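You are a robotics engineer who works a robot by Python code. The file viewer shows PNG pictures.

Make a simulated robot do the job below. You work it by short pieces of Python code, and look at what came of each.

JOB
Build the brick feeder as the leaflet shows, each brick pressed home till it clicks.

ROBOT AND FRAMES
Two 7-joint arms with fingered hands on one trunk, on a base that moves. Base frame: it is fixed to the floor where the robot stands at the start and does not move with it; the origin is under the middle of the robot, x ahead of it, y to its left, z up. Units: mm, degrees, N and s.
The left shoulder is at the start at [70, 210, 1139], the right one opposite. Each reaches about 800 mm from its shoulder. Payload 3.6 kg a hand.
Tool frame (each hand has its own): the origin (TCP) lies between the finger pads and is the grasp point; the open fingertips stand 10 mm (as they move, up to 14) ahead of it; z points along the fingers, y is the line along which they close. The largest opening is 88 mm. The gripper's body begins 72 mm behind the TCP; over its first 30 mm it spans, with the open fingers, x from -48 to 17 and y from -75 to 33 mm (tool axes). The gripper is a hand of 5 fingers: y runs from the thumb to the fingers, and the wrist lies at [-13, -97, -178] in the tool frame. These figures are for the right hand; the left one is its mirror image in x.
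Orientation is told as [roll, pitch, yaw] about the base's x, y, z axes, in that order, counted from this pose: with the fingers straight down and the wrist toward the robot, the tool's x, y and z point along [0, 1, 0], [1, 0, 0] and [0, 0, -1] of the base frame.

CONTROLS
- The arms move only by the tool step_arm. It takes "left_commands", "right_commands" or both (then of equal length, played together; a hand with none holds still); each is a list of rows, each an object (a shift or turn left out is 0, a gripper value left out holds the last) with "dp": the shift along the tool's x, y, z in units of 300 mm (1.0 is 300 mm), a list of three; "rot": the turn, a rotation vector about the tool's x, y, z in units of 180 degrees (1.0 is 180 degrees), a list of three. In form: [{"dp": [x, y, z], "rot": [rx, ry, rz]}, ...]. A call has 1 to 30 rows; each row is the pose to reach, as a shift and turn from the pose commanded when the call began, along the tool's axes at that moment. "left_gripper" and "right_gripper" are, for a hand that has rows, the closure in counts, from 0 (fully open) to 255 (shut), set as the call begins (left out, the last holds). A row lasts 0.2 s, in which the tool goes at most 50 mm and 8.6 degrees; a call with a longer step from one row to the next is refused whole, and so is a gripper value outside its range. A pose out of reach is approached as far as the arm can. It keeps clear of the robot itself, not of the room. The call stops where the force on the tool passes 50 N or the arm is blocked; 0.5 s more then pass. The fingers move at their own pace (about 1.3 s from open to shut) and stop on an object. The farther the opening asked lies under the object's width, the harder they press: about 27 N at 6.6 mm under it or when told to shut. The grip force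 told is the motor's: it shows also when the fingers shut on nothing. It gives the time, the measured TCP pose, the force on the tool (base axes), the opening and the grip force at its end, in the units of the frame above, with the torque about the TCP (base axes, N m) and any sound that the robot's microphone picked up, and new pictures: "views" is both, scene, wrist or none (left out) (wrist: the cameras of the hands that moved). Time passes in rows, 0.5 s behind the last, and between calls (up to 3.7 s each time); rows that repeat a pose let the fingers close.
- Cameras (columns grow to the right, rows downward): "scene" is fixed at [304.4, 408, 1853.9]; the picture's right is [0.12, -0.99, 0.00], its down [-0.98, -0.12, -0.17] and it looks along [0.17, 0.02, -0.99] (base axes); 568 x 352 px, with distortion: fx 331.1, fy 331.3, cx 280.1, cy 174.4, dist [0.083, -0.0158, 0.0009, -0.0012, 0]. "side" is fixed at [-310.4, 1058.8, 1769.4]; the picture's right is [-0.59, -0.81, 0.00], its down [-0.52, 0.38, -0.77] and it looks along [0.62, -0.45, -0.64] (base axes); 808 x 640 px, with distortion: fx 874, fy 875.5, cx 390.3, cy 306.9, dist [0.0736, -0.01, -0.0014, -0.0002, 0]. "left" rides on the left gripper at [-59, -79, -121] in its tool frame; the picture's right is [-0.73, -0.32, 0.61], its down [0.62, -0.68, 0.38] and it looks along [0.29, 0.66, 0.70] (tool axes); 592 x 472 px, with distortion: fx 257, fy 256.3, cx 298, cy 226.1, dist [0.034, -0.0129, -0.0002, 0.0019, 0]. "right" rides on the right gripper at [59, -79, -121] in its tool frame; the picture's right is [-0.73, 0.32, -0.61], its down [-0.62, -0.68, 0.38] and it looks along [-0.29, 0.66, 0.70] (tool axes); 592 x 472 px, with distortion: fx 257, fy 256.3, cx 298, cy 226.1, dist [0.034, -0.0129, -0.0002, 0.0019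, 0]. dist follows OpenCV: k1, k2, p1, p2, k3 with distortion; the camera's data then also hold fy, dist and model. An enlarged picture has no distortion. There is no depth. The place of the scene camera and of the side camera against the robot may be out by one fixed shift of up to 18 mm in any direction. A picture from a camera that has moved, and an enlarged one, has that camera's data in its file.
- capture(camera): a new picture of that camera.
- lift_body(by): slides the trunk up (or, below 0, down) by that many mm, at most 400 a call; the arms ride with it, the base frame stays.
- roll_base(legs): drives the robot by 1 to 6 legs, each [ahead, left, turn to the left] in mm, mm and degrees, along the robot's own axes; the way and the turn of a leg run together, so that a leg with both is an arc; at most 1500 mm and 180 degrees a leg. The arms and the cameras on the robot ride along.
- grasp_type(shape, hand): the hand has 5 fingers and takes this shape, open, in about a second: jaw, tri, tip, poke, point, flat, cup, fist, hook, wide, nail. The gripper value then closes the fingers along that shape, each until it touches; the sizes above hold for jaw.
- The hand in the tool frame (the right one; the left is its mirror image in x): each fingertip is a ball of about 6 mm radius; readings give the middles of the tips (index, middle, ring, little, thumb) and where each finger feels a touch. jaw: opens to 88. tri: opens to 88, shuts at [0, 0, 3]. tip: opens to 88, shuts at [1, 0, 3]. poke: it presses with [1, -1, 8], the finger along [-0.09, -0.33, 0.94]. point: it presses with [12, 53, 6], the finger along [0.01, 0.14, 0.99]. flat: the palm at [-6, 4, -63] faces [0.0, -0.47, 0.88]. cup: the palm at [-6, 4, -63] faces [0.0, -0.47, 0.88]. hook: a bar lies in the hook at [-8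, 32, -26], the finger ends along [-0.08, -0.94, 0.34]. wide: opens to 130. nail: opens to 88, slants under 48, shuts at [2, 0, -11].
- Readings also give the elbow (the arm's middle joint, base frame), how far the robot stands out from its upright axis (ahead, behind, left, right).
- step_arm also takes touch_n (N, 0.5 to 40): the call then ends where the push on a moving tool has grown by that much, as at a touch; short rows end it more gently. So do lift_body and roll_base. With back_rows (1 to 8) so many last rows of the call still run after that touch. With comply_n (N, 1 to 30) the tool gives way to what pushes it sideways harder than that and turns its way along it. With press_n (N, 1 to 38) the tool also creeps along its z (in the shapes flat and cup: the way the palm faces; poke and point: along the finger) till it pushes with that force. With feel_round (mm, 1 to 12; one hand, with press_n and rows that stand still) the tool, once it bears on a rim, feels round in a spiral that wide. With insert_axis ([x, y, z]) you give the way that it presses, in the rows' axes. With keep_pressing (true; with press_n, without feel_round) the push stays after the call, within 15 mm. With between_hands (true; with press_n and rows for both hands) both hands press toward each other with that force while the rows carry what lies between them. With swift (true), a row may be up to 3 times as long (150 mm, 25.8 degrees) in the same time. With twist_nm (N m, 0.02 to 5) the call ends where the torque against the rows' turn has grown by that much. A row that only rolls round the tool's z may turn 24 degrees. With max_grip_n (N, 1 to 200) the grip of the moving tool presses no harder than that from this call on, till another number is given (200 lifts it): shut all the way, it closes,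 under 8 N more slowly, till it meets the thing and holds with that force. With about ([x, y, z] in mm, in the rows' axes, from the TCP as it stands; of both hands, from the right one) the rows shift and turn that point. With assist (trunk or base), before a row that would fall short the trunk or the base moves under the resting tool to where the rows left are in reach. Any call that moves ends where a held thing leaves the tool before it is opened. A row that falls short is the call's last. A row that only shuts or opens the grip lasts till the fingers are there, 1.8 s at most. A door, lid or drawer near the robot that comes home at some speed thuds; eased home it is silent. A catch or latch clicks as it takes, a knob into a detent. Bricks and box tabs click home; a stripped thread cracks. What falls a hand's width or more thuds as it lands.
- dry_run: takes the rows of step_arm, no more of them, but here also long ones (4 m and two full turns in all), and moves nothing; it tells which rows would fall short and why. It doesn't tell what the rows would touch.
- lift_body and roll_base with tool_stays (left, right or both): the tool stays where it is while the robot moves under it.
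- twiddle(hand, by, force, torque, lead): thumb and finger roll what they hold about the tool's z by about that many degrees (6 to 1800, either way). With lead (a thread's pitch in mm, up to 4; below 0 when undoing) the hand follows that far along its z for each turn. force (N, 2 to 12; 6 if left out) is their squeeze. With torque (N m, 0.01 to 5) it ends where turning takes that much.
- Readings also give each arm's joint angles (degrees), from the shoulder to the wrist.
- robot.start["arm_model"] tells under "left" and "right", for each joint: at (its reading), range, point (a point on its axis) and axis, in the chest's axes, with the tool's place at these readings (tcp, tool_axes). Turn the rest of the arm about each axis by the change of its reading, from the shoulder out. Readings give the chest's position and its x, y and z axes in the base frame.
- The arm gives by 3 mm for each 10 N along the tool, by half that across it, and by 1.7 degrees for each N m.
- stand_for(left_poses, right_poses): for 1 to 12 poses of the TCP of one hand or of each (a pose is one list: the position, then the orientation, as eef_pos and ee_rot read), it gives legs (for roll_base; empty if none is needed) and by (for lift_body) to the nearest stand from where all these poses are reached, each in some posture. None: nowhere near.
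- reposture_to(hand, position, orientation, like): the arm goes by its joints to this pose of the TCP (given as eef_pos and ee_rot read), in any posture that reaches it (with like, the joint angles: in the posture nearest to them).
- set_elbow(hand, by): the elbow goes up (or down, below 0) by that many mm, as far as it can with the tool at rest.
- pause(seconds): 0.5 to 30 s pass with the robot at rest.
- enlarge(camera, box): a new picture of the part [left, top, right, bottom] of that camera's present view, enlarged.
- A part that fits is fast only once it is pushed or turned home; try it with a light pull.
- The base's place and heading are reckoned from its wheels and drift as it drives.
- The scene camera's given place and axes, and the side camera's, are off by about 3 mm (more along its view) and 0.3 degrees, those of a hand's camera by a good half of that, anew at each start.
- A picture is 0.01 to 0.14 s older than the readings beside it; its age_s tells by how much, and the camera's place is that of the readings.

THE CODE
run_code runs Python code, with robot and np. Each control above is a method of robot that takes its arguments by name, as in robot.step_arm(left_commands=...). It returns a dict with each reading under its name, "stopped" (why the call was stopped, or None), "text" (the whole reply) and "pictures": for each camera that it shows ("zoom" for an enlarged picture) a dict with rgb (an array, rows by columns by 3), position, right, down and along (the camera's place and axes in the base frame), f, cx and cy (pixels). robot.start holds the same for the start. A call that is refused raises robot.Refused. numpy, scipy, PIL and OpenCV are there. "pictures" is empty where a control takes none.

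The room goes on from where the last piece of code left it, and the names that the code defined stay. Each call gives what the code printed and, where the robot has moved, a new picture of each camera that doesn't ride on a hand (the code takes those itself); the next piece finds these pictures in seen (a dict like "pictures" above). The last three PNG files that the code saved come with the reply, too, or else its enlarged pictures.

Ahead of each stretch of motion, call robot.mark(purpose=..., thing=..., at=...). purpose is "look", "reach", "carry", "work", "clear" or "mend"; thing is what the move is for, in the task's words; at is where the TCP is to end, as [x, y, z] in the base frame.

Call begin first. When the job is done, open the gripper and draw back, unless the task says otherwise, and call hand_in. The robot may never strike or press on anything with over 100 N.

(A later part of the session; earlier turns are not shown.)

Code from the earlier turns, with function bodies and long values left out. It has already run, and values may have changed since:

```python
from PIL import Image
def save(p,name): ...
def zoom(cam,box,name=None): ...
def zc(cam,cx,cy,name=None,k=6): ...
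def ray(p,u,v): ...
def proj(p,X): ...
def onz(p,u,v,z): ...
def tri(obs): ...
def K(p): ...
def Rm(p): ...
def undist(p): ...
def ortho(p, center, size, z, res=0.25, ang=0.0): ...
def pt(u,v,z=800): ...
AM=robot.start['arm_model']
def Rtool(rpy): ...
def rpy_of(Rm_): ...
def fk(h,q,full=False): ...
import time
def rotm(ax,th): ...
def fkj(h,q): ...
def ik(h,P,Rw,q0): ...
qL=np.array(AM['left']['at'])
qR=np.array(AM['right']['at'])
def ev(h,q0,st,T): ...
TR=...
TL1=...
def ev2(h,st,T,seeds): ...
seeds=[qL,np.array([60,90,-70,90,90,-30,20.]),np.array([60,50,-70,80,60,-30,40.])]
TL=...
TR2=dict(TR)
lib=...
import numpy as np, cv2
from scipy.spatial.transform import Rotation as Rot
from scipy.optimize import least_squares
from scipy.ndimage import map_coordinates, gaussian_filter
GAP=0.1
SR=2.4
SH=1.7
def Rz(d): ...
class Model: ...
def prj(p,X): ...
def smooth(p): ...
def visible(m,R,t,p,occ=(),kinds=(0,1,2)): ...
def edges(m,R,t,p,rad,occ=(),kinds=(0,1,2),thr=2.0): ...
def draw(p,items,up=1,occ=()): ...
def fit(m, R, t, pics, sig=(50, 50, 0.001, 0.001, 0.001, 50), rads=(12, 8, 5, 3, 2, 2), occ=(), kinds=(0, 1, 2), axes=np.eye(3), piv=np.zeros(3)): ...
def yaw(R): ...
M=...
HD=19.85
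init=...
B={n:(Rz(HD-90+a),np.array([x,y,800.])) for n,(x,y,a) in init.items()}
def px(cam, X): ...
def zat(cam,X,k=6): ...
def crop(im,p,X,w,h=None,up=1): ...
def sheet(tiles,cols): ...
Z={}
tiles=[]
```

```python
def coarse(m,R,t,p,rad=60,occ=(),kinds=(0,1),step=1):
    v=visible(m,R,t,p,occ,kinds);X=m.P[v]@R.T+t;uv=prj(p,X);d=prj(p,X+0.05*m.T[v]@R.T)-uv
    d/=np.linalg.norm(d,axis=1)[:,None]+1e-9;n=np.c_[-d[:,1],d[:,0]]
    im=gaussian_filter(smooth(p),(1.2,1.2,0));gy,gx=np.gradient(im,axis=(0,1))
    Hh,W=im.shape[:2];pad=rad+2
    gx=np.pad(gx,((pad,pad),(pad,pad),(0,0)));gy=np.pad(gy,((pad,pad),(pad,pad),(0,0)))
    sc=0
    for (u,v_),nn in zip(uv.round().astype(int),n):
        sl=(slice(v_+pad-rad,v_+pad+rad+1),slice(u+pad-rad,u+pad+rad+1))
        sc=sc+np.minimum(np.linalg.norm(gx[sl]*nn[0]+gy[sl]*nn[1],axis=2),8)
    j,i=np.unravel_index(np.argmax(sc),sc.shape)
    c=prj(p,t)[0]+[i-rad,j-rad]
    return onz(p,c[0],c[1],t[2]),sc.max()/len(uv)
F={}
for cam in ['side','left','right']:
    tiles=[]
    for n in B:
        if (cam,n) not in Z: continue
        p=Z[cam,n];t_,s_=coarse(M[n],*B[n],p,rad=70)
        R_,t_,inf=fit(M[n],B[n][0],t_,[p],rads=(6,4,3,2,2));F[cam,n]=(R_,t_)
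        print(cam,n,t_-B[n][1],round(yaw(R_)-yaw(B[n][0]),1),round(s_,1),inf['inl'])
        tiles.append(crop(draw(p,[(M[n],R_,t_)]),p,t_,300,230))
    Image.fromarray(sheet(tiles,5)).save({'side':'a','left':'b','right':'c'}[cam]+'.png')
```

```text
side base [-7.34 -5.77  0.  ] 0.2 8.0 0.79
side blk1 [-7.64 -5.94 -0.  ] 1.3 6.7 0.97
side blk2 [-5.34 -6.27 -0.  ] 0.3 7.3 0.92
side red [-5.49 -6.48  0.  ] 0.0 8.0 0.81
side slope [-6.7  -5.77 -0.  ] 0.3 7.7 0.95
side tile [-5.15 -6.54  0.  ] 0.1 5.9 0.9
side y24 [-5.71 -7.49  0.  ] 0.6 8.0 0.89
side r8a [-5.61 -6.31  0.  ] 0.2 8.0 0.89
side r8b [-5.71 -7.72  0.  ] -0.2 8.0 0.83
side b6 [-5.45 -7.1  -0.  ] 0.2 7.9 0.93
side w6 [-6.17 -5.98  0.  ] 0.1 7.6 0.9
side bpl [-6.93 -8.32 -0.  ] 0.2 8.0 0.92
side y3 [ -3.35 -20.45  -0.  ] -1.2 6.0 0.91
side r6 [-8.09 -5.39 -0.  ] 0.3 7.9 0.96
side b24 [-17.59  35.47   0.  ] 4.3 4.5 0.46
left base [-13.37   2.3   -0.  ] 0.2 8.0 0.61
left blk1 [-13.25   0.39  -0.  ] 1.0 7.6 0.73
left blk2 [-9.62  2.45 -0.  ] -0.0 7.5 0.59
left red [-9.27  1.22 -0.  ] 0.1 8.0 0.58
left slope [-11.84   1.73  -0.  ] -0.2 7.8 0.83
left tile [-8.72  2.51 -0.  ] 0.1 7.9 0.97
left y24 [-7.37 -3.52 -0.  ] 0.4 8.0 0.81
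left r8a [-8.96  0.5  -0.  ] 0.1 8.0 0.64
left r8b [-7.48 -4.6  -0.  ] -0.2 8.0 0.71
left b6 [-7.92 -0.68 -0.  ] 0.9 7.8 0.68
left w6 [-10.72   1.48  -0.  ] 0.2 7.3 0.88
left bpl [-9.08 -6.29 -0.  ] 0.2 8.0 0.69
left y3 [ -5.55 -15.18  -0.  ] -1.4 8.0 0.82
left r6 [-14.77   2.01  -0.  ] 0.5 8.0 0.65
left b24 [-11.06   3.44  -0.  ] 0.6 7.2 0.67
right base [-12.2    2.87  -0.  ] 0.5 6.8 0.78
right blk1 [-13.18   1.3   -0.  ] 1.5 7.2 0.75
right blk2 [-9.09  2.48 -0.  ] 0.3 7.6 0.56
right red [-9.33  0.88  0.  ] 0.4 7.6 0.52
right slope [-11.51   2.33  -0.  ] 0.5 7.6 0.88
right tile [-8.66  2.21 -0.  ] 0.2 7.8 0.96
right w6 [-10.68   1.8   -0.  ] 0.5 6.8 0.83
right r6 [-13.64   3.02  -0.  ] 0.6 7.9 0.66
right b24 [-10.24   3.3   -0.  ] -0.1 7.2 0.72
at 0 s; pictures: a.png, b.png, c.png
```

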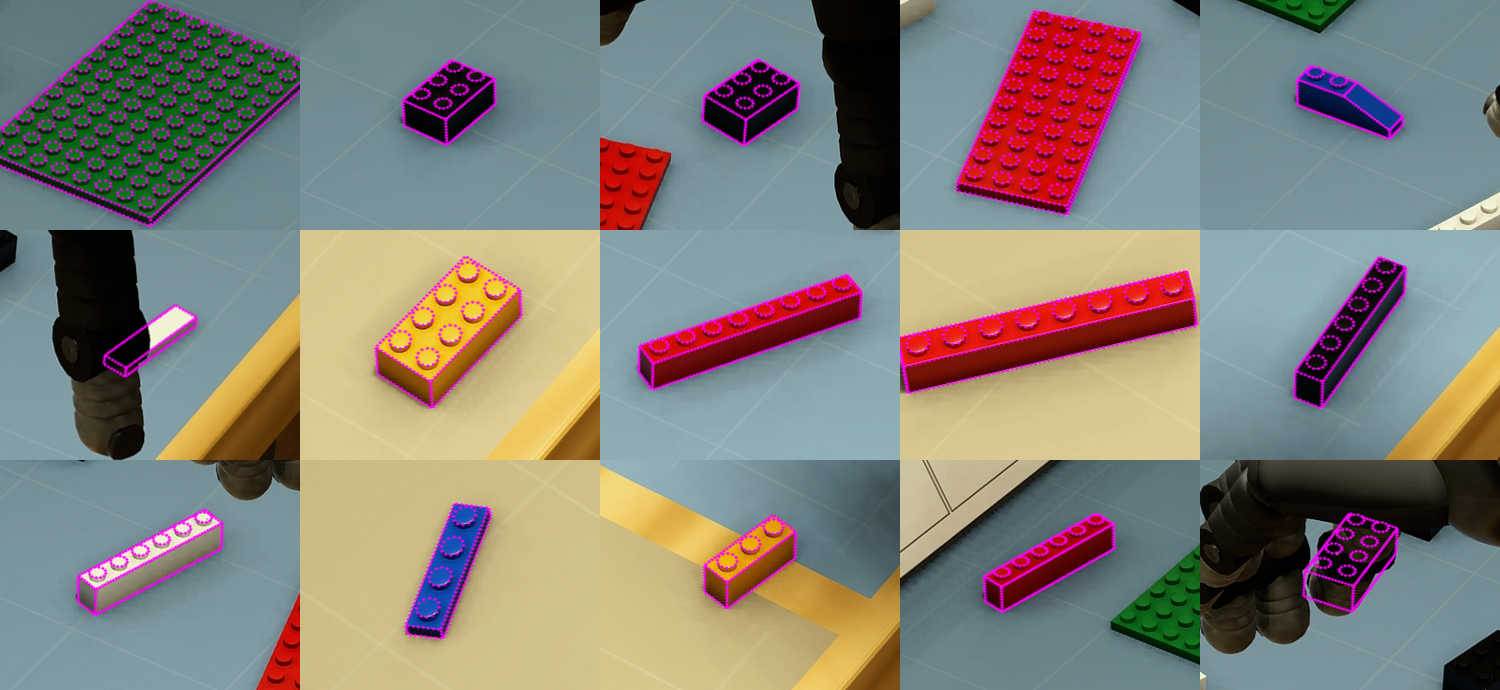

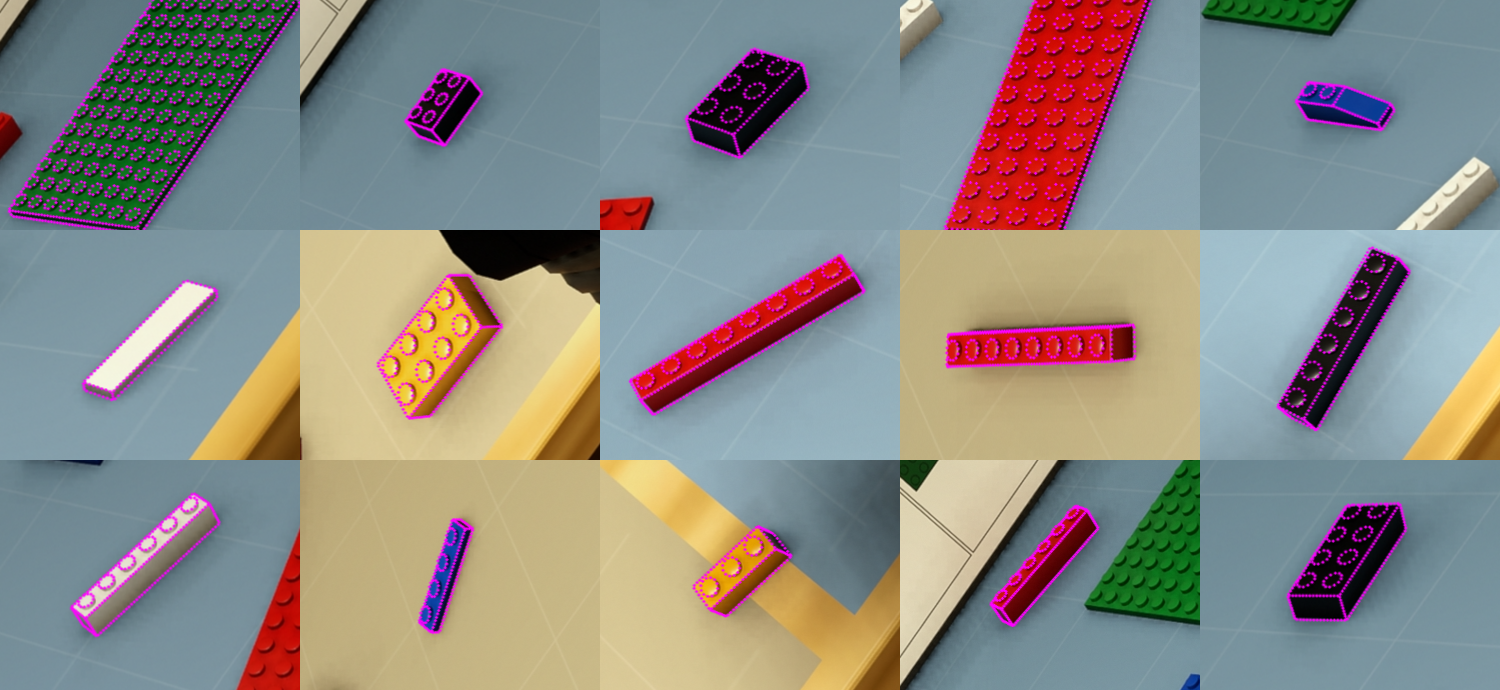

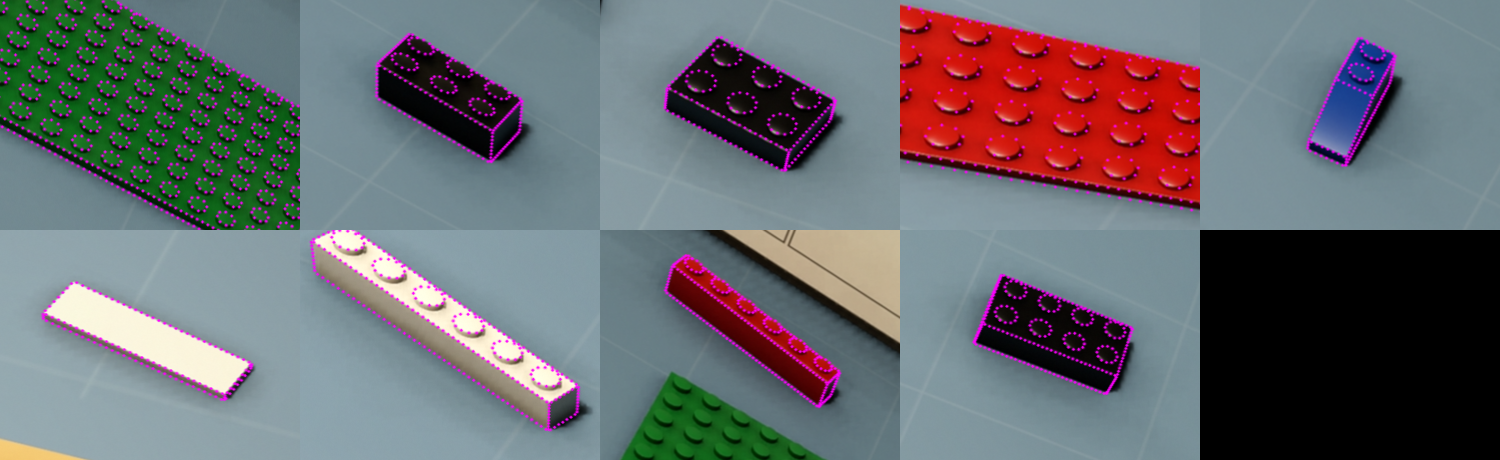

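```python
for n in B:
    if n!='y3': F['scene',n]=B[n]
F.pop(('side','b24'))
names=list(B);cams=['scene','side','left','right']
def corr(p,c):
    q=dict(p);Rr=Rot.from_rotvec(np.radians(c[3:])).as_matrix()
    q['position']=p['position']+c[:3]
    for k in('right','down','along'):q[k]=Rr@p[k]
    return q
obs=[]
for (cam,n),(R_,t_) in F.items():
    m=M[n];Pm=np.array([[-m.nx*2.5,0,m.h*.6],[m.nx*2.5,0,m.h*.6]]);obs.append((cam,n,Pm,prj(Z[cam,n],Pm@R_.T+t_)))
def unpack(x):
    cs={c:x[6*i:6*i+6].copy() for i,c in enumerate(cams)}
    for c in('scene','side'):cs[c][:3]+=x[24:27]
    return cs,{n:(Rz(x[28+3*i+2]),np.array([x[28+3*i],x[28+3*i+1],x[27]])) for i,n in enumerate(names)}
def f(x):
    cs,bs=unpack(x);r=[]
    for cam,n,Pm,uv in obs: r.append((prj(corr(Z[cam,n],cs[cam]),Pm@bs[n][0].T+bs[n][1])-uv).ravel()/0.6)
    return np.r_[np.concatenate(r),x[:24]/np.array(([3]*3+[.3]*3)*2+([1.5]*3+[.2]*3)*2),x[24:27]/10]
x0=np.r_[np.zeros(27),800,np.concatenate([[*F['left',n][1][:2],yaw(F['left',n][0])] for n in names])]
s=least_squares(f,x0,loss='soft_l1');CS,B=unpack(s.x)
print(np.std(s.fun[:-27])*.6,CS,s.x[24:28],np.sqrt(np.diag(np.linalg.inv(s.jac.T@s.jac)))[24:31])
for n in B: print(n,B[n][1],round(yaw(B[n][0])+90-HD,2))
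B0={n:(B[n][0].copy(),B[n][1].copy()) for n in B}
zat('side',[311-20,476,1075],6)
a=zat('left',np.array([311-50,476,1072]),6);save(a,'a.png')
a=zat('right',np.array([469-50,65,1055]),6);save(a,'b.png')
a=zat('right',np.array([469+50,65,1055]),6);save(a,'c.png')
```

```text
0.3253628160083285 {'scene': array([ 0.12,  2.11, -8.89, -0.13,  0.33,  0.13]), 'side': array([-0.21,  0.49, -7.49,  0.11, -0.15,  0.05]), 'left': array([-0.63,  0.4 ,  0.25, -0.02, -0.12,  0.  ]), 'right': array([ 0.63, -0.43, -0.11,  0.07,  0.01, -0.24])} [ -0.04   1.24  -7.89 799.15] [3.05 2.88 2.71 1.23 1.53 1.51 0.24]
base [761.12 269.49 799.15] 0.31
blk1 [729.42 409.13 799.15] -0.95
blk2 [563.07 237.68 799.15] -11.03
red [550.03 311.15 799.15] 15.76
slope [677.13 319.87 799.15] 93.04
tile [505.97 218.47 799.15] -10.87
y24 [336.71 684.76 799.15] -2.44
r8a [499.42 394.24 799.15] -29.35
r8b [343.65 772.47 799.15] -39.71
b6 [430.2  438.05 799.15] 5.56
w6 [607.94 333.   799.15] -16.71
bpl [413.97 881.48 799.15] 25.94
y3 [395.17 534.55 799.15] -11.22
r6 [809.03 324.34 799.15] -11.17
b24 [638.74 196.29 799.15] 2.33
at 0 s; pictures: a.png, b.png, c.png
```

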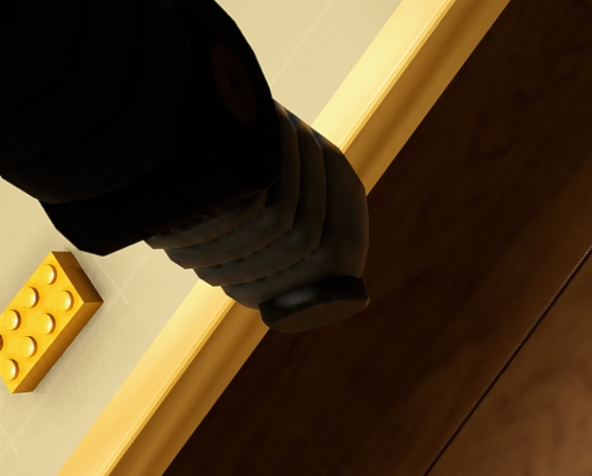

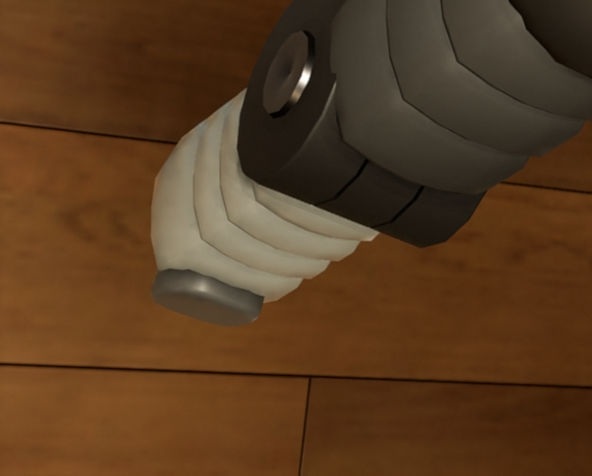

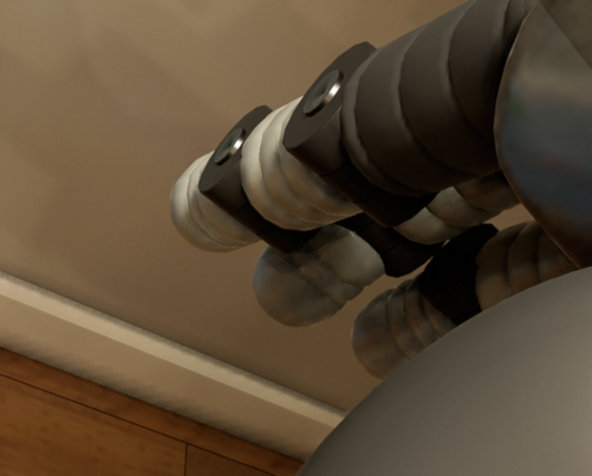

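```python
q,e,mg=ik('right',np.array([480,0,1030-1139.]),Rtool([0,0,0]),qL);print(q,e,mg,fkj('right',q)[3][3])
for s_ in np.linspace(0,1,9):
    p_,R_,_,P_=fkj('right',qR+(q-qR)*s_);print(p_+[0,0,1139],P_[3]+[0,0,1139])
robot.mark(purpose='reach',thing='black 2x3 brick',at=[480,0,1030])
try:
    r=robot.reposture_to(hand='right',position=[480,0,1030],orientation=[0,0,0],like=[float(v) for v in q]);print(r['text'])
except robot.Refused as e: print('refused',e)
```

```text
[-66.   147.    78.15 121.06  70.02 -75.01  91.78] 48.5925371816296 2.842170943040401e-14 [ 319.71 -355.44  105.61]
[ 466.1   62.5 1054.7] [ 342.2 -238.5 1277.4]
[ 424.23  100.33 1099.48] [ 352.36 -327.56 1168.82]
[ 489.42    6.72 1190.22] [ 297.65 -409.49 1080.73]
[ 559.8  -182.31 1221.47] [ 205.17 -473.96 1051.31]
[ 569.03 -347.87 1231.27] [ 122.87 -511.72 1091.43]
[ 564.87 -402.69 1250.53] [  94.88 -516.94 1175.95]
[ 583.31 -335.75 1234.34] [ 136.74 -488.92 1255.84]
[ 575.09 -191.29 1146.05] [ 226.87 -432.25 1285.01]
[ 472.35  -39.95 1034.8 ] [ 319.71 -355.44 1244.61]
time: 4.2
left_eef_pos: [311.4, 476.0, 1070.1]
left_ee_rot: [-0.1, 0.2, 0.0]
left_wrist_force: [0.8, 1.0, -0.3]
left_moment: [-0.01, 0.03, 0.03]
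left_finger_gap: 87.6
left_grasp_force: 0.1
left_shape: jaw
left_fingertips: [[-4.1, 48.6, 1.4], [9.4, 49.9, 2.4], [22.5, 50.0, 0.3], [36.5, 48.1, -15.4], [-0.2, -50.1, 0.6]]
left_joint angles: [58.8, 130.7, -53.5, 124.3, 113.1, -51.2, -0.4]
left_elbow: [-75.8, 458.4, 1251.8]
right_eef_pos: [480.4, 0.8, 1029.6]
right_ee_rot: [-0.2, 0.1, 0.2]
right_wrist_force: [-0.5, 0.2, 0.3]
right_moment: [0.0, 0.01, -0.02]
right_finger_gap: 87.7
right_grasp_force: 0.1
right_shape: jaw
right_fingertips: [[5.4, 49.1, 2.0], [-9.1, 49.7, 3.2], [-23.2, 50.5, 0.0], [-36.4, 47.1, -16.3], [0.4, -49.8, 1.1]]
right_joint angles: [123.5, 19.6, -111.9, 114.0, 77.0, -70.4, 97.1]
right_elbow: [323.9, -291.0, 1295.6]
trunk travel left (down, up): [-675.0, 265.0]
robot x, y, heading: [-0.5, -1.2, 0.3]
stands out: [544.0, 267.0, 547.0, 351.0]
chest position: [2.1, 2.0, 1139.1]
chest axes: [[1.0, 0.0, -0.0015], [0.0, 1.0, -0.0014], [0.0015, 0.0014, 1.0]]
at 4 s; pictures: scene, side
```

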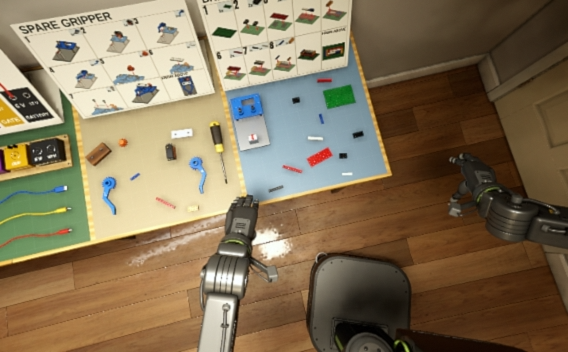

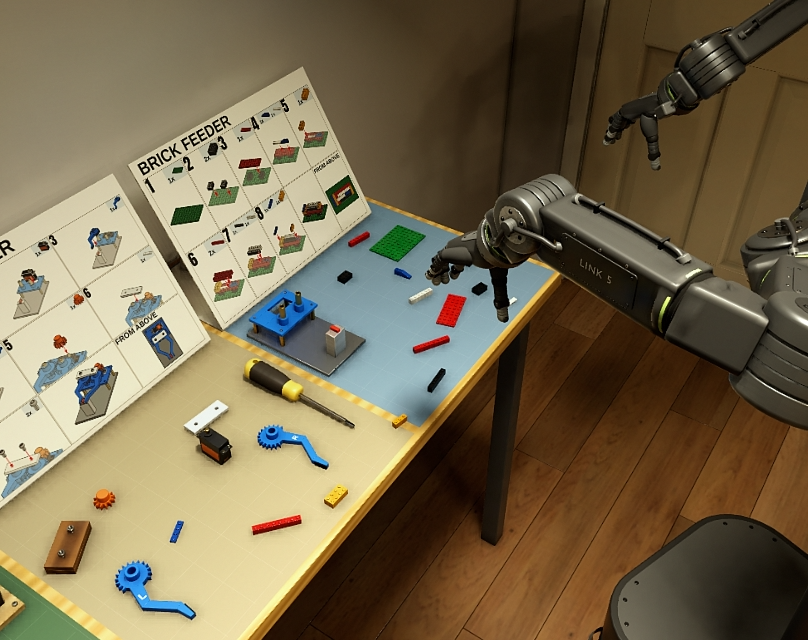

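```python
qR2=np.array(r['right_joint angles'])
for st in [(-300,200,0,1200),(-310,210,0,1190)]:
    ra,rl,hd,zc_=st
    for n,(a,l,ps_) in TR.items():
        q,e,mg=ik('right',np.array([a-ra,l-rl,820-zc_]),Rtool([0,0,ps_-hd]),qR2);print(n,q.round(),round(e,1),round(mg))
# refine table edge with corrected scene camera
pe=corr(zoom('scene',[60,140,420,280],'a.png'),CS['scene'])
```

```text
s0 [ 69.  30. -97.  85.  35. -57.  76.] 0.0 24
s90 [ 67.  22. -85.  47. 114. -61. -79.] 0.0 20
blk1 [ 71.   2. -99.  59.  39. -60.  80.] 0.0 21
blk1b [ 69.  -9. -83.  12. 114. -60. -81.] 7.4 10
blk2 [  94.   13. -138.  122.   36.  -76.  143.] 0.1 5
blk2b [ 54.  47. -85. 112.  68. -43. -16.] 0.0 32
red [  81.   18. -122.  115.   26.  -70.  108.] 0.1 11
slope [ 68.  24. -91.  68. 107. -49. -60.] 0.1 32
tile [  97.    1. -145.  130.   37.  -80.  161.] 0.2 1
s0 [ 70.  31. -96.  84.  37. -56.  73.] 0.0 25
s90 [ 69.  21. -85.  43. 117. -63. -82.] 0.0 18
blk1 [ 72.   3. -99.  59.  41. -59.  78.] 0.0 22
blk1b [ 71.  -8. -88.  12. 120. -61. -82.] 10.3 10
blk2 [  95.   16. -137.  122.   35.  -76.  139.] 0.1 5
blk2b [ 59.  48. -89. 112.  73. -41. -18.] 0.1 32
red [  82.   21. -121.  116.   27.  -69.  105.] 0.1 12
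slope [ 71.  24. -94.  66. 112. -50. -62.] 0.1 31
tile [  99.    4. -144.  131.   37.  -79.  158.] 0.2 2
at 4 s; pictures: a.png
```

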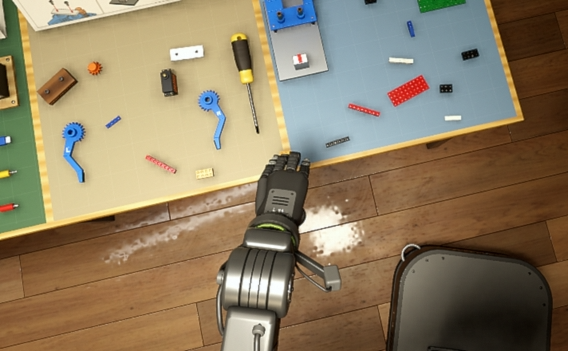

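```python
print(onz(pe,523,120,799.15),onz(pe,0,239,799.15))
robot.mark(purpose='reach',thing='black 2x3 brick',at=[620,330,1090])
r=robot.roll_base(legs=[[196,134,20.0]]);print(r['stopped'],r['robot x, y, heading'])
r=robot.lift_body(by=55);print(r['text'])
```

```text
[519.7   79.54 799.15] [ 165.23 1052.28  799.15]
None [169.8, 163.8, 20.6]
time: 7.6
left_eef_pos: [294.0, 719.6, 1125.8]
left_ee_rot: [-0.1, 0.2, 20.7]
left_wrist_force: [0.0, -0.2, 0.0]
left_moment: [-0.01, 0.0, 0.0]
left_finger_gap: 87.6
left_grasp_force: 0.0
left_shape: jaw
left_fingertips: [[-4.1, 48.6, 1.4], [9.4, 49.9, 2.4], [22.5, 50.0, 0.3], [36.5, 48.1, -15.4], [-0.2, -50.1, 0.6]]
left_joint angles: [58.9, 130.6, -53.6, 124.3, 112.9, -51.2, -0.4]
left_elbow: [-66.3, 565.5, 1303.3]
right_eef_pos: [617.0, 333.6, 1083.3]
right_ee_rot: [-0.2, 0.1, 20.8]
right_wrist_force: [0.1, -0.4, 0.7]
right_moment: [0.02, 0.0, 0.01]
right_finger_gap: 87.7
right_grasp_force: 0.1
right_shape: jaw
right_fingertips: [[5.4, 49.1, 2.0], [-9.1, 49.7, 3.2], [-23.2, 50.5, 0.0], [-36.4, 47.1, -16.3], [0.4, -49.8, 1.1]]
right_joint angles: [123.4, 19.5, -111.8, 114.0, 77.0, -70.5, 97.1]
right_elbow: [573.9, 8.4, 1346.6]
trunk travel left (down, up): [-730.0, 210.0]
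robot x, y, heading: [169.8, 163.7, 20.6]
stands out: [544.0, 267.0, 548.0, 350.0]
chest position: [170.2, 165.9, 1194.1]
chest axes: [[0.9354, 0.3536, -0.0017], [-0.3536, 0.9354, -0.0016], [0.001, 0.0021, 1.0]]
at 8 s; pictures: scene, side
```

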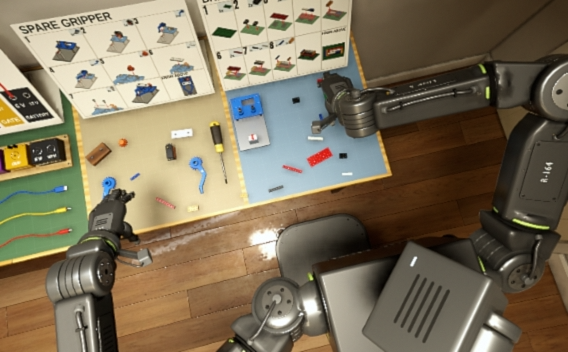

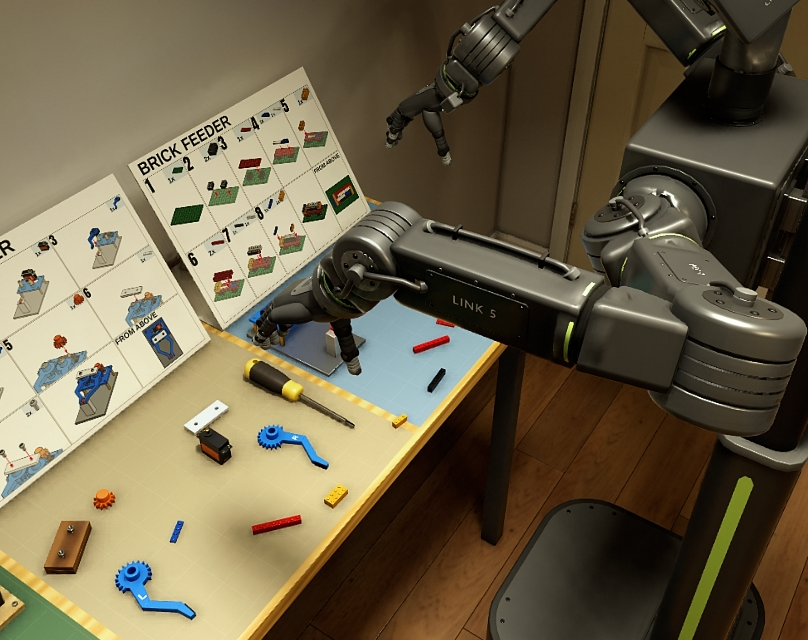

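```python
last=r
def tcp(h,r=None):
    r=r or last
    return Rtool(r[h+'_ee_rot']),np.array(r[h+'_eef_pos'],float)
def inview(cam,X,mg=15):
    p=robot.capture(camera=cam)['pictures'][cam]
    Xc=Rm(p)@(np.array(X,float)-p['position'])
    if Xc[2]<20 or np.hypot(Xc[0],Xc[1])/Xc[2]>1.5: return False
    u,v=px(cam,X);H_,W=p['rgb'].shape[:2]
    return mg<u<W-mg and mg<v<H_-mg
save(robot.capture(camera='left')['pictures']['left'],'a.png')
Z2={};F2={};tiles=[]
for cam in ['left','right']:
    for n in B:
        if not inview(cam,B[n][1]): continue
        p=zat(cam,B[n][1]);Z2[cam,n]=p
        t_,s_=coarse(M[n],*B[n],p,rad=50)
        R_,t_,inf=fit(M[n],B[n][0],t_,[p],rads=(6,4,3,2,2));F2[cam,n]=(R_,t_)
        print(cam,n,t_-B[n][1],round(yaw(R_)-yaw(B[n][0]),1),round(s_,1),inf['inl'])
        tiles.append(crop(draw(p,[(M[n],R_,t_)]),p,t_,250,190))
Image.fromarray(sheet(tiles,6)).save('b.png')
save(robot.capture(camera='right')['pictures']['right'],'c.png')
```

```text
left blk1 [-3.93  2.85 -0.  ] 0.2 6.6 0.73
left y24 [-2.9   0.44 -0.  ] 0.2 8.0 0.91
left r8b [-3.11  0.1  -0.  ] 0.2 8.0 0.92
left bpl [-3.88 -0.14 -0.  ] 0.0 8.0 0.72
left y3 [-2.45  0.97 -0.  ] 0.5 7.9 0.82
right base [-0.55  2.32  0.  ] 0.4 6.6 0.88
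right blk1 [-1.7   2.28 -0.  ] 0.3 7.9 0.79
right blk2 [-0.8   0.87 -0.  ] 0.4 8.0 0.74
right red [-1.22  1.21  0.  ] 0.5 7.9 0.8
right slope [-1.04  1.75 -0.  ] 0.3 7.6 0.93
right r8a [-1.79  0.58 -0.  ] 0.4 7.9 0.72
right w6 [-1.24  1.29  0.  ] 0.3 7.2 0.84
right r6 [-0.8   2.64 -0.  ] 0.5 8.0 0.71
right b24 [-0.13  1.07 -0.  ] -0.0 7.8 0.82
at 8 s; pictures: a.png, b.png, c.png
```

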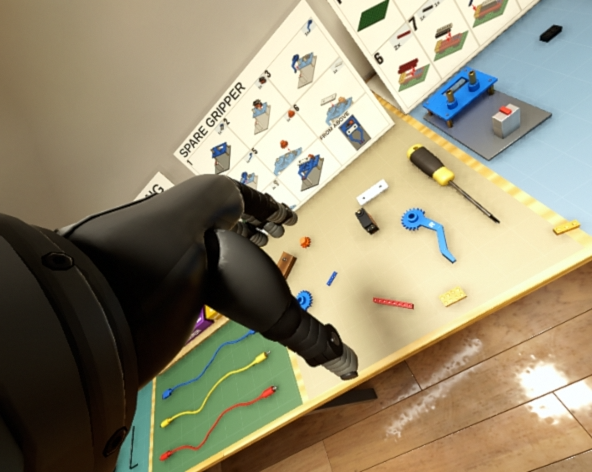

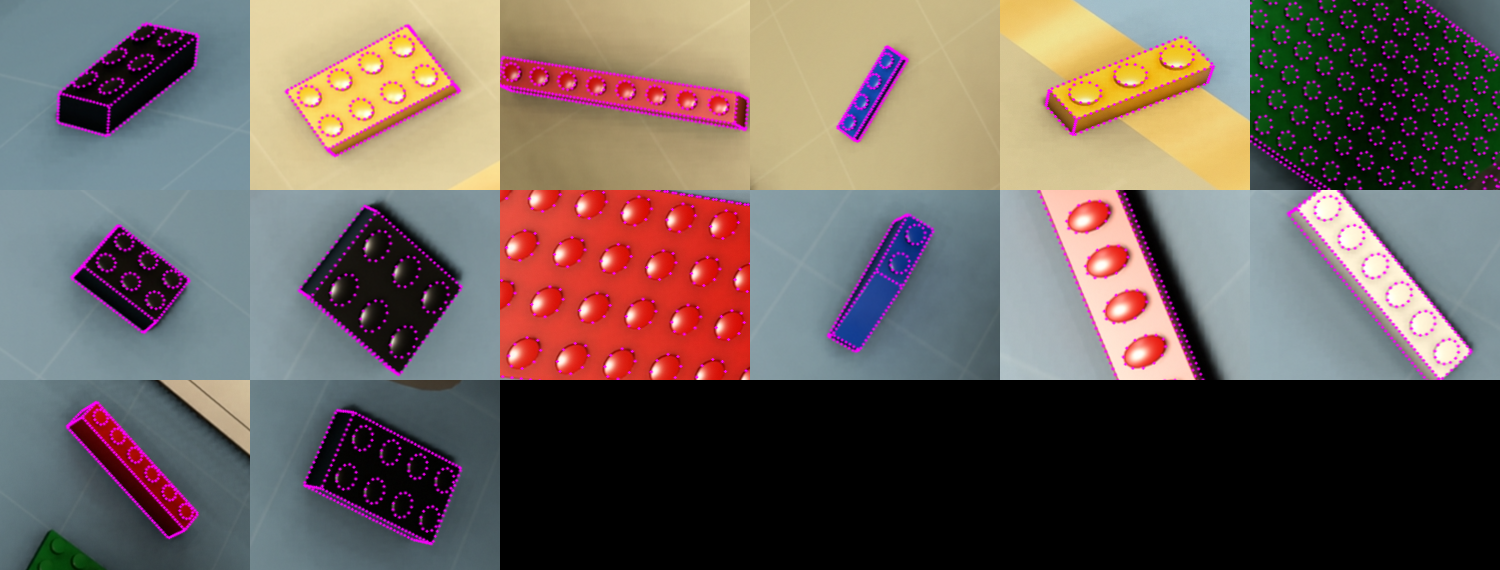

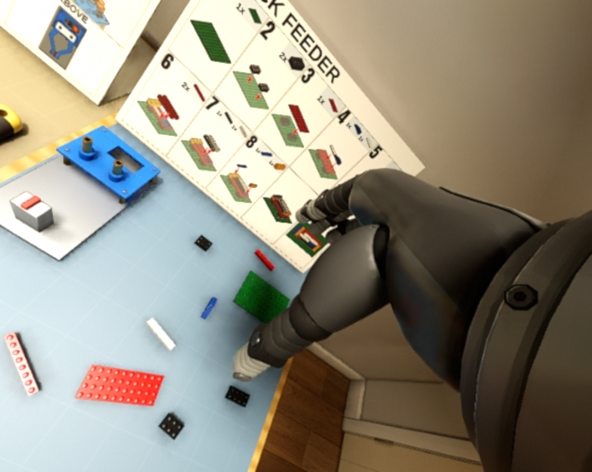

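```python
def cam_corr(p,he,sn=None,tp=None):
    # he: correction in the camera's own axes; sn: station noise about the TCP (base axes)
    q={k:v for k,v in p.items()};A=Rm(p).T
    Rr=Rot.from_rotvec(A@np.radians(he[3:])).as_matrix();pos=p['position']+A@he[:3]
    if sn is not None:
        R2=Rot.from_rotvec(np.radians(sn[3:])).as_matrix();pos=tp+R2@(pos-tp)+sn[:3];Rr=R2@Rr
    q['position']=pos
    for k in('right','down','along'):q[k]=Rr@p[k]
    return q
def light(p): return {k:v for k,v in p.items() if k not in('rgb','_s','mask')}
OBS=[];ST={}
def addobs(cam,st,n,p,R_,t_,old=False,sd=0.6):
    m=M[n.split('#')[0]]
    Pm=np.array([[-m.nx*2.5,0,m.h*.6],[m.nx*2.5,0,m.h*.6]]) if m.ny<4 else np.array([[a*m.nx*2.5,b*m.ny*2.5,m.h] for a in(-1,1) for b in(-1,1)])
    OBS.append(dict(cam=cam,st=st,n=n,p=light(p),Pm=Pm,uv=prj(p,Pm@R_.T+t_),old=old,sd=sd,init=(t_[0],t_[1],yaw(R_))))
for (cam,n),(R_,t_) in F.items(): addobs(cam,cam+'0' if cam in('left','right') else None,n,Z[cam,n],R_,t_,True)
for h in('left','right'): ST[h+'0']=tcp(h,robot.start)[1];ST[h+'1']=tcp(h)[1]
for (cam,n),(R_,t_) in F2.items(): addobs(cam,cam+'1',n,Z2[cam,n],R_,t_)
HE={'left':np.zeros(6),'right':np.zeros(6)};ZT=799.15;ZPRI=[799.15,5.]
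def BA(verbose=True,snp=(0.3,0.08)):
    global ZT,ODO,SN,CSn
    ns=sorted({o['n'] for o in OBS});sts=list(ST);k0=31+6*len(sts)
    def un(x):
        he=dict(scene=x[0:6],side=x[6:12],left=x[12:18],right=x[18:24])
        return he,{s:x[31+6*i:37+6*i] for i,s in enumerate(sts)},{n:(Rz(x[k0+3*i+2]),np.array([x[k0+3*i],x[k0+3*i+1],x[27]])) for i,n in enumerate(ns)}
    def f(x):
        he,sn,bs=un(x);r=[];Ro=Rz(x[30]);to=np.array([x[28],x[29],0]);c0=np.array([500,400,0])
        for o in OBS:
            X=o['Pm']@bs[o['n']][0].T+bs[o['n']][1]
            if o['old']: X=(X-c0)@Ro.T+c0+to
            if o['st']: p=cam_corr(o['p'],he[o['cam']],sn[o['st']],ST[o['st']])
            else: p=cam_corr(o['p'],he[o['cam']]);p['position']=p['position']+x[24:27]
            r.append((prj(p,X)-o['uv']).ravel()/o['sd'])
        return np.r_[np.concatenate(r),x[:24]/np.array(([3]*3+[.3]*3)*2+([1.6]*3+[.17]*3)*2),x[24:27]/10,(x[27]-ZPRI[0])/ZPRI[1],x[31:k0]/np.tile([snp[0]]*3+[snp[1]]*3,len(sts))]
    x0=np.r_[np.zeros(27),ZT,np.zeros(k0-28),np.concatenate([[o for o in OBS if o['n']==n][-1]['init'] for n in ns])]
    s=least_squares(f,x0,loss='soft_l1',f_scale=2,max_nfev=12);he,SN,bs=un(s.x);HE.update(he);ZT=s.x[27];ODO=s.x[28:31];CSn=s.x[24:27]
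    sd=np.sqrt(np.diag(np.linalg.inv(s.jac.T@s.jac)))
    for n in bs:
        if n not in MOVED: B[n]=bs[n]
    if verbose:
        print('rms',np.std(s.fun[:-(28+6*len(sts))]).round(2),'ZT',ZT.round(2),sd[27].round(2),'odo',ODO)
        print('L',HE['left'],sd[12:18]);print('R',HE['right'],sd[18:24]);print({k:v for k,v in list(SN.items())[-4:]})
MOVED=set()
BA()
for n in B: print(n,B[n][1],round(yaw(B[n][0])+90,2))

def rows_to(h,wps,speed=42,turn=7.5,minrows=2,start=None,ease=True):
    # smooth path through waypoints [(pos,R)], returned as rows from the present pose
    R0_,p0=start or tcp(h);Ps=[p0]+[np.array(w[0],float) for w in wps];Rs=[R0_]+[w[1] for w in wps]
    dense=[];
    for k in range(len(wps)):
        rv=Rot.from_matrix(Rs[k+1]@Rs[k].T).as_rotvec();L=max(np.linalg.norm(Ps[k+1]-Ps[k])/speed,np.degrees(np.linalg.norm(rv))/turn,1e-3)
        n=max(2,int(L*20))
        for s_ in (np.arange(n)+1)/n:
            dense.append(np.r_[R0_.T@(Ps[k]+s_*(Ps[k+1]-Ps[k])-p0),Rot.from_matrix(R0_.T@Rot.from_rotvec(rv*s_).as_matrix()@Rs[k]).as_rotvec()])
    D=np.array([np.zeros(6)]+dense)
    if len(wps)>1:
        from scipy.ndimage import gaussian_filter1d
        pad=40;E=np.r_[2*D[0]-D[np.minimum(np.arange(pad,0,-1),len(D)-1)],D,2*D[-1]-D[np.maximum(len(D)-2-np.arange(pad),0)]]
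        D=gaussian_filter1d(E,8,axis=0)[pad:-pad]
    seg=np.maximum(np.linalg.norm(np.diff(D[:,:3],axis=0),axis=1)/speed,np.degrees(np.linalg.norm(np.diff(D[:,3:],axis=0),axis=1))/turn)+1e-9
    S_=np.r_[0,np.cumsum(seg)];n=max(minrows,int(np.ceil(S_[-1]+(1.5 if ease and S_[-1]>1 else 0))))
    v=np.ones(n)
    if ease and n>=3: v[0]=.5;v[-1]=.35;v[-2]=min(v[-2],.75)
    ts=np.cumsum(v)/v.sum()*S_[-1]
    O=np.stack([np.interp(ts,S_,D[:,c]) for c in range(6)],1)
    return [dict(dp=(o[:3]/300).tolist(),rot=(o[3:]/np.pi).tolist()) for o in O]
def brief(h,r=None):
    r=r or last
    print('t',r['time'],'stop',r['stopped'],'pos',r[h+'_eef_pos'],'rot',r[h+'_ee_rot'],'F',r[h+'_wrist_force'],'M',r[h+'_moment'],'gap',r[h+'_finger_gap'],'grip',r[h+'_grasp_force'])
    print('  tips',r[h+'_fingertips'],'q',r[h+'_joint angles'])
    ex=[k for k in r if k not in robot.start]
    for k in ex: print('  ',k,r[k])
def step(h,rows,grip=None,quiet=False,**kw):
    global last
    a={h+'_commands':rows}
    if grip is not None:a[h+'_gripper']=int(round(grip))
    last=robot.step_arm(**a,**kw)
    if not quiet: brief(h)
    return last
def dry(h,rows):
    r=robot.dry_run(**{h+'_commands':rows});print(r['text']);return r
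def g_of(w,full=88): return float(np.clip(255*(1-w/full),0,255))
tgt=B['blk1'][1]+[0,0,50];ps_=yaw(B['blk1'][0])+90
rows=rows_to('right',[(tgt,Rtool([0,0,ps_]))]);print(len(rows));dry('right',rows)
```

```text
rms 13.6 ZT 799.16 1.19 odo [ 0.01 -0.02 -0.13]
L [-0.    0.   -0.   -0.04 -0.03 -0.04] [1.19 1.18 1.17 0.09 0.09 0.09]
R [ 0.   -0.   -0.    0.01 -0.    0.01] [1.17 1.21 1.17 0.09 0.09 0.09]
{'left0': array([-0.  ,  0.01,  0.  ,  0.02,  0.  ,  0.07]), 'left1': array([ 0.  , -0.  ,  0.  , -0.02, -0.01, -0.01]), 'right0': array([ 0.  ,  0.  ,  0.  ,  0.02, -0.01,  0.  ]), 'right1': array([-0.  , -0.  ,  0.  , -0.01,  0.  , -0.  ])}
base [760.57 271.81 799.16] 20.6
blk1 [727.72 411.41 799.16] 19.18
blk2 [562.28 238.55 799.16] 9.25
red [548.82 312.35 799.16] 36.1
slope [676.09 321.62 799.16] 113.22
tile [513.36 216.56 799.16] 8.92
y24 [333.81 685.19 799.16] 17.6
r8a [497.64 394.81 799.16] -9.06
r8b [340.54 772.57 799.16] -19.68
b6 [437.29 438.39 799.16] 24.85
w6 [606.7  334.29 799.16] 3.48
bpl [410.08 881.34 799.16] 45.82
y3 [392.72 535.52 799.16] 9.09
r6 [808.23 326.98 799.16] 9.16
b24 [638.61 197.36 799.16] 22.16
8
every row is in reach
right fingertips at the last pose, as now bent (base frame): [[772.0, 434.0, 849.0], [778.0, 421.0, 848.0], [783.0, 408.0, 851.0], [785.0, 395.0, 867.0], [681.0, 396.0, 850.0]]
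at 8 s; pictures: scene, side
```

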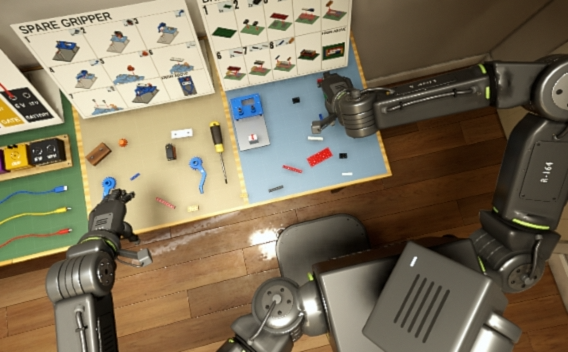

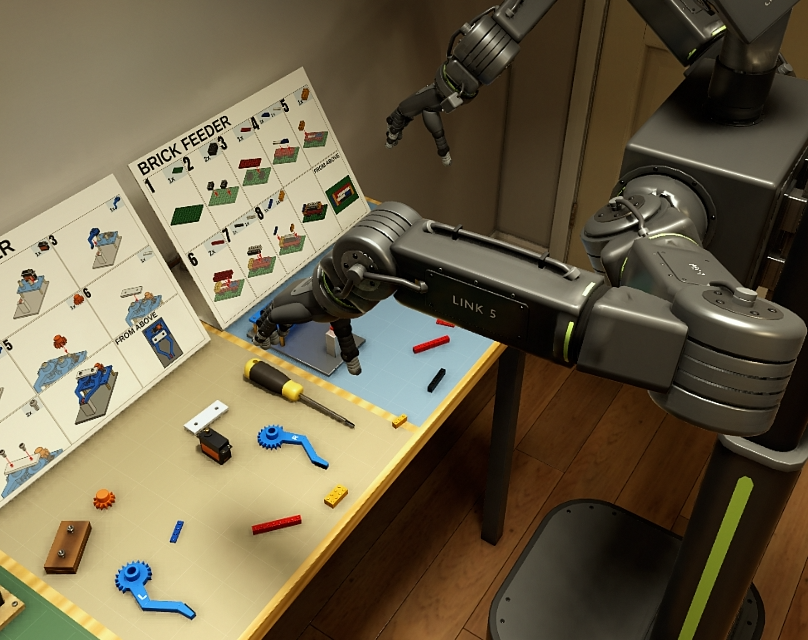

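```python
import inspect
def gn(f,x,it=4,c=2.5):
    for k in range(it):
        r=f(x);J=np.stack([(f(x+np.eye(len(x))[i]*1e-4)-r)/1e-4 for i in range(len(x))],1)
        w=np.ones(len(r)) if k==0 else (1+(r/c)**2)**-.25
        Jw=J*w[:,None];x=x-np.linalg.solve(Jw.T@Jw,Jw.T@(r*w))
    return x,f(x),np.sqrt(np.diag(np.linalg.inv(Jw.T@Jw)))
def BA(verbose=True,snp=(0.3,0.08)):
    global ZT,ODO,SN,CSn,BS
    ns=sorted({o['n'] for o in OBS});sts=list(ST);k0=31+6*len(sts)
    def un(x):
        he=dict(scene=x[0:6],side=x[6:12],left=x[12:18],right=x[18:24])
        return he,{s:x[31+6*i:37+6*i] for i,s in enumerate(sts)},{n:(Rz(x[k0+3*i+2]),np.array([x[k0+3*i],x[k0+3*i+1],x[27]])) for i,n in enumerate(ns)}
    for o in OBS:
        if 'A' not in o: o['A']=Rm(o['p']).T
    def f(x):
        he,sn,bs=un(x);r=[];Ro=Rz(x[30]);to=np.array([x[28],x[29],0]);c0=np.array([500,400,0])
        Rh={k:Rot.from_rotvec(np.radians(v[3:])).as_matrix() for k,v in he.items()};Rs={k:Rot.from_rotvec(np.radians(v[3:])).as_matrix() for k,v in sn.items()}
        for o in OBS:
            X=o['Pm']@bs[o['n']][0].T+bs[o['n']][1];p=o['p']
            if o['old']: X=(X-c0)@Ro.T+c0+to
            if o['st']: tp=ST[o['st']];X=(X-tp-sn[o['st']][:3])@Rs[o['st']]+tp
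            else: X=X-x[24:27]
            Xc=((X-p['position'])@o['A']-he[o['cam']][:3])@Rh[o['cam']]
            r.append((Xc[:,:2]/Xc[:,2:]*p['f']+[p['cx'],p['cy']]-o['uv']).ravel()/o['sd'])
        return np.r_[np.concatenate(r),x[:24]/np.array(([3]*3+[.3]*3)*2+([1.6]*3+[.17]*3)*2),x[24:27]/10,(x[27]-ZPRI[0])/ZPRI[1],x[31:k0]/np.tile([snp[0]]*3+[snp[1]]*3,len(sts))]
    x0=np.r_[np.zeros(27),ZT,np.zeros(k0-28),np.concatenate([[o for o in OBS if o['n']==n][-1]['init'] for n in ns])]
    x,res,sd=gn(f,x0,3);he,SN,BS=un(x);HE.update(he);ZT=x[27];ODO=x[28:31];CSn=x[24:27]
    for n in BS:
        if n not in MOVED and n in B: B[n]=BS[n]
    if verbose:
        print('rms',np.std(res[:-(28+6*len(sts))]).round(2),'ZT',ZT.round(2),sd[27].round(2),'odo',ODO)
        print('L',HE['left'],sd[12:18]);print('R',HE['right'],sd[18:24]);print({k:v for k,v in list(SN.items())[-4:]})
t0=time.time();BA();print(time.time()-t0)
for n in B: print(n,B[n][1],round(yaw(B[n][0])+90,2))
def rawray(p,u,v):
    xy=cv2.undistortPoints(np.float64([[[u,v]]]),np.array([[p['f'],0,p['cx']],[0,p['fy'],p['cy']],[0,0,1]]),np.array(p['dist'],float))[0,0]
    return (p,p['cx']+p['f']*xy[0],p['cy']+p['f']*xy[1])
pr=robot.capture(camera='right')['pictures']['right'];psd=robot.capture(camera='side')['pictures']['side']
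def tab(X): d=np.array(X)-[519.7,79.5,0];return Rz(-20.1)@d
print(tab(tri([rawray(pr,425,168),rawray(psd,304,68)])[0]),tab(tri([rawray(pr,303,272),rawray(psd,371,213)])[0]),tab(B['blk1'][1]))
```

```text
rms 0.61 ZT 799.09 1.15 odo [ 1.19 -1.4  -0.17]
L [-0.33  0.58 -0.61  0.09 -0.08 -0.06] [1.17 1.16 1.16 0.08 0.07 0.08]
R [ 0.45 -0.1   0.74 -0.08 -0.01  0.2 ] [1.15 1.19 1.15 0.09 0.08 0.09]
{'left0': array([-0.01,  0.02, -0.26, -0.01,  0.02,  0.01]), 'left1': array([-0.01, -0.01,  0.27,  0.02, -0.05, -0.01]), 'right0': array([ 0.01, -0.02,  0.17, -0.02,  0.02, -0.04]), 'right1': array([ 0.01,  0.01, -0.17,  0.05,  0.  ,  0.  ])}
1.305795431137085
base [760.36 271.99 799.09] 20.38
blk1 [728.2  411.53 799.09] 18.99
blk2 [562.34 239.5  799.09] 9.01
red [549.11 313.03 799.09] 35.84
slope [676.22 322.06 799.09] 113.06
tile [505.34 220.13 799.09] 9.17
y24 [334.53 685.79 799.09] 17.6
r8a [498.25 395.75 799.09] -9.25
r8b [341.21 773.49 799.09] -19.67
b6 [428.88 439.4  799.09] 25.61
w6 [606.98 334.97 799.09] 3.29
bpl [411.14 882.73 799.09] 45.96
y3 [393.54 535.8  799.09] 8.93
r6 [808.12 326.96 799.09] 8.87
b24 [638.24 198.3  799.09] 22.13
[ 521.69   51.76 1072.07] [376.37  56.73 821.34] [309.91 240.15 799.09]
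at 8 s; pictures: none, as the robot has not moved
```

```python
tgt=B['blk1'][1]+[0,0,42];ps_=yaw(B['blk1'][0])+90
robot.mark(purpose='reach',thing='black 2x3 brick',at=(B['blk1'][1]+[0,0,11]).tolist())
last=robot.grasp_type(shape='tip',hand='right');brief('right')
step('right',rows_to('right',[(tgt,Rtool([0,0,ps_]))]),grip=g_of(30))
def wcam(h,X,k=6):
    p=zat(h,X,k);return p
def wc(h,X,k=6):
    return cam_corr(zat(h,X,k),HE[h])
save(robot.capture(camera='right')['pictures']['right'],'a.png')
p=wc('right',B['blk1'][1]+[0,0,18],3);Image.fromarray(draw(p,[(M['blk1'],*B['blk1'])],2)).save('b.png')
```

```text
t 8.5 stop None pos [617.1, 336.0, 1085.7] rot [-0.2, 0.1, 20.8] F [-0.4, 0.0, 0.1] M [0.01, 0.0, -0.01] gap 86.1 grip 0.0
  tips [[0.1, 48.6, 1.9], [-6.8, -2.9, -37.6], [-20.8, -6.4, -42.1], [-31.1, -8.6, -47.6], [0.4, -49.8, 1.1]] q [123.5, 19.6, -111.8, 114.0, 77.0, -70.5, 97.1]
t 10.8 stop None pos [727.3, 409.8, 839.6] rot [0.1, 0.1, 19.0] F [0.1, 0.1, -0.2] M [-0.03, -0.02, 0.03] gap 28.3 grip 0.1
  tips [[0.9, 20.2, 3.3], [-7.5, -2.7, -40.3], [-21.2, -6.5, -46.0], [-30.5, -6.7, -51.1], [0.6, -21.8, 3.0]] q [85.3, 3.3, -118.1, 68.7, 53.2, -53.9, 90.4]
   right joints allow a turn about the tool's z of [50.0, -40.0]
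at 11 s; pictures: scene, side, a.png, b.png
```

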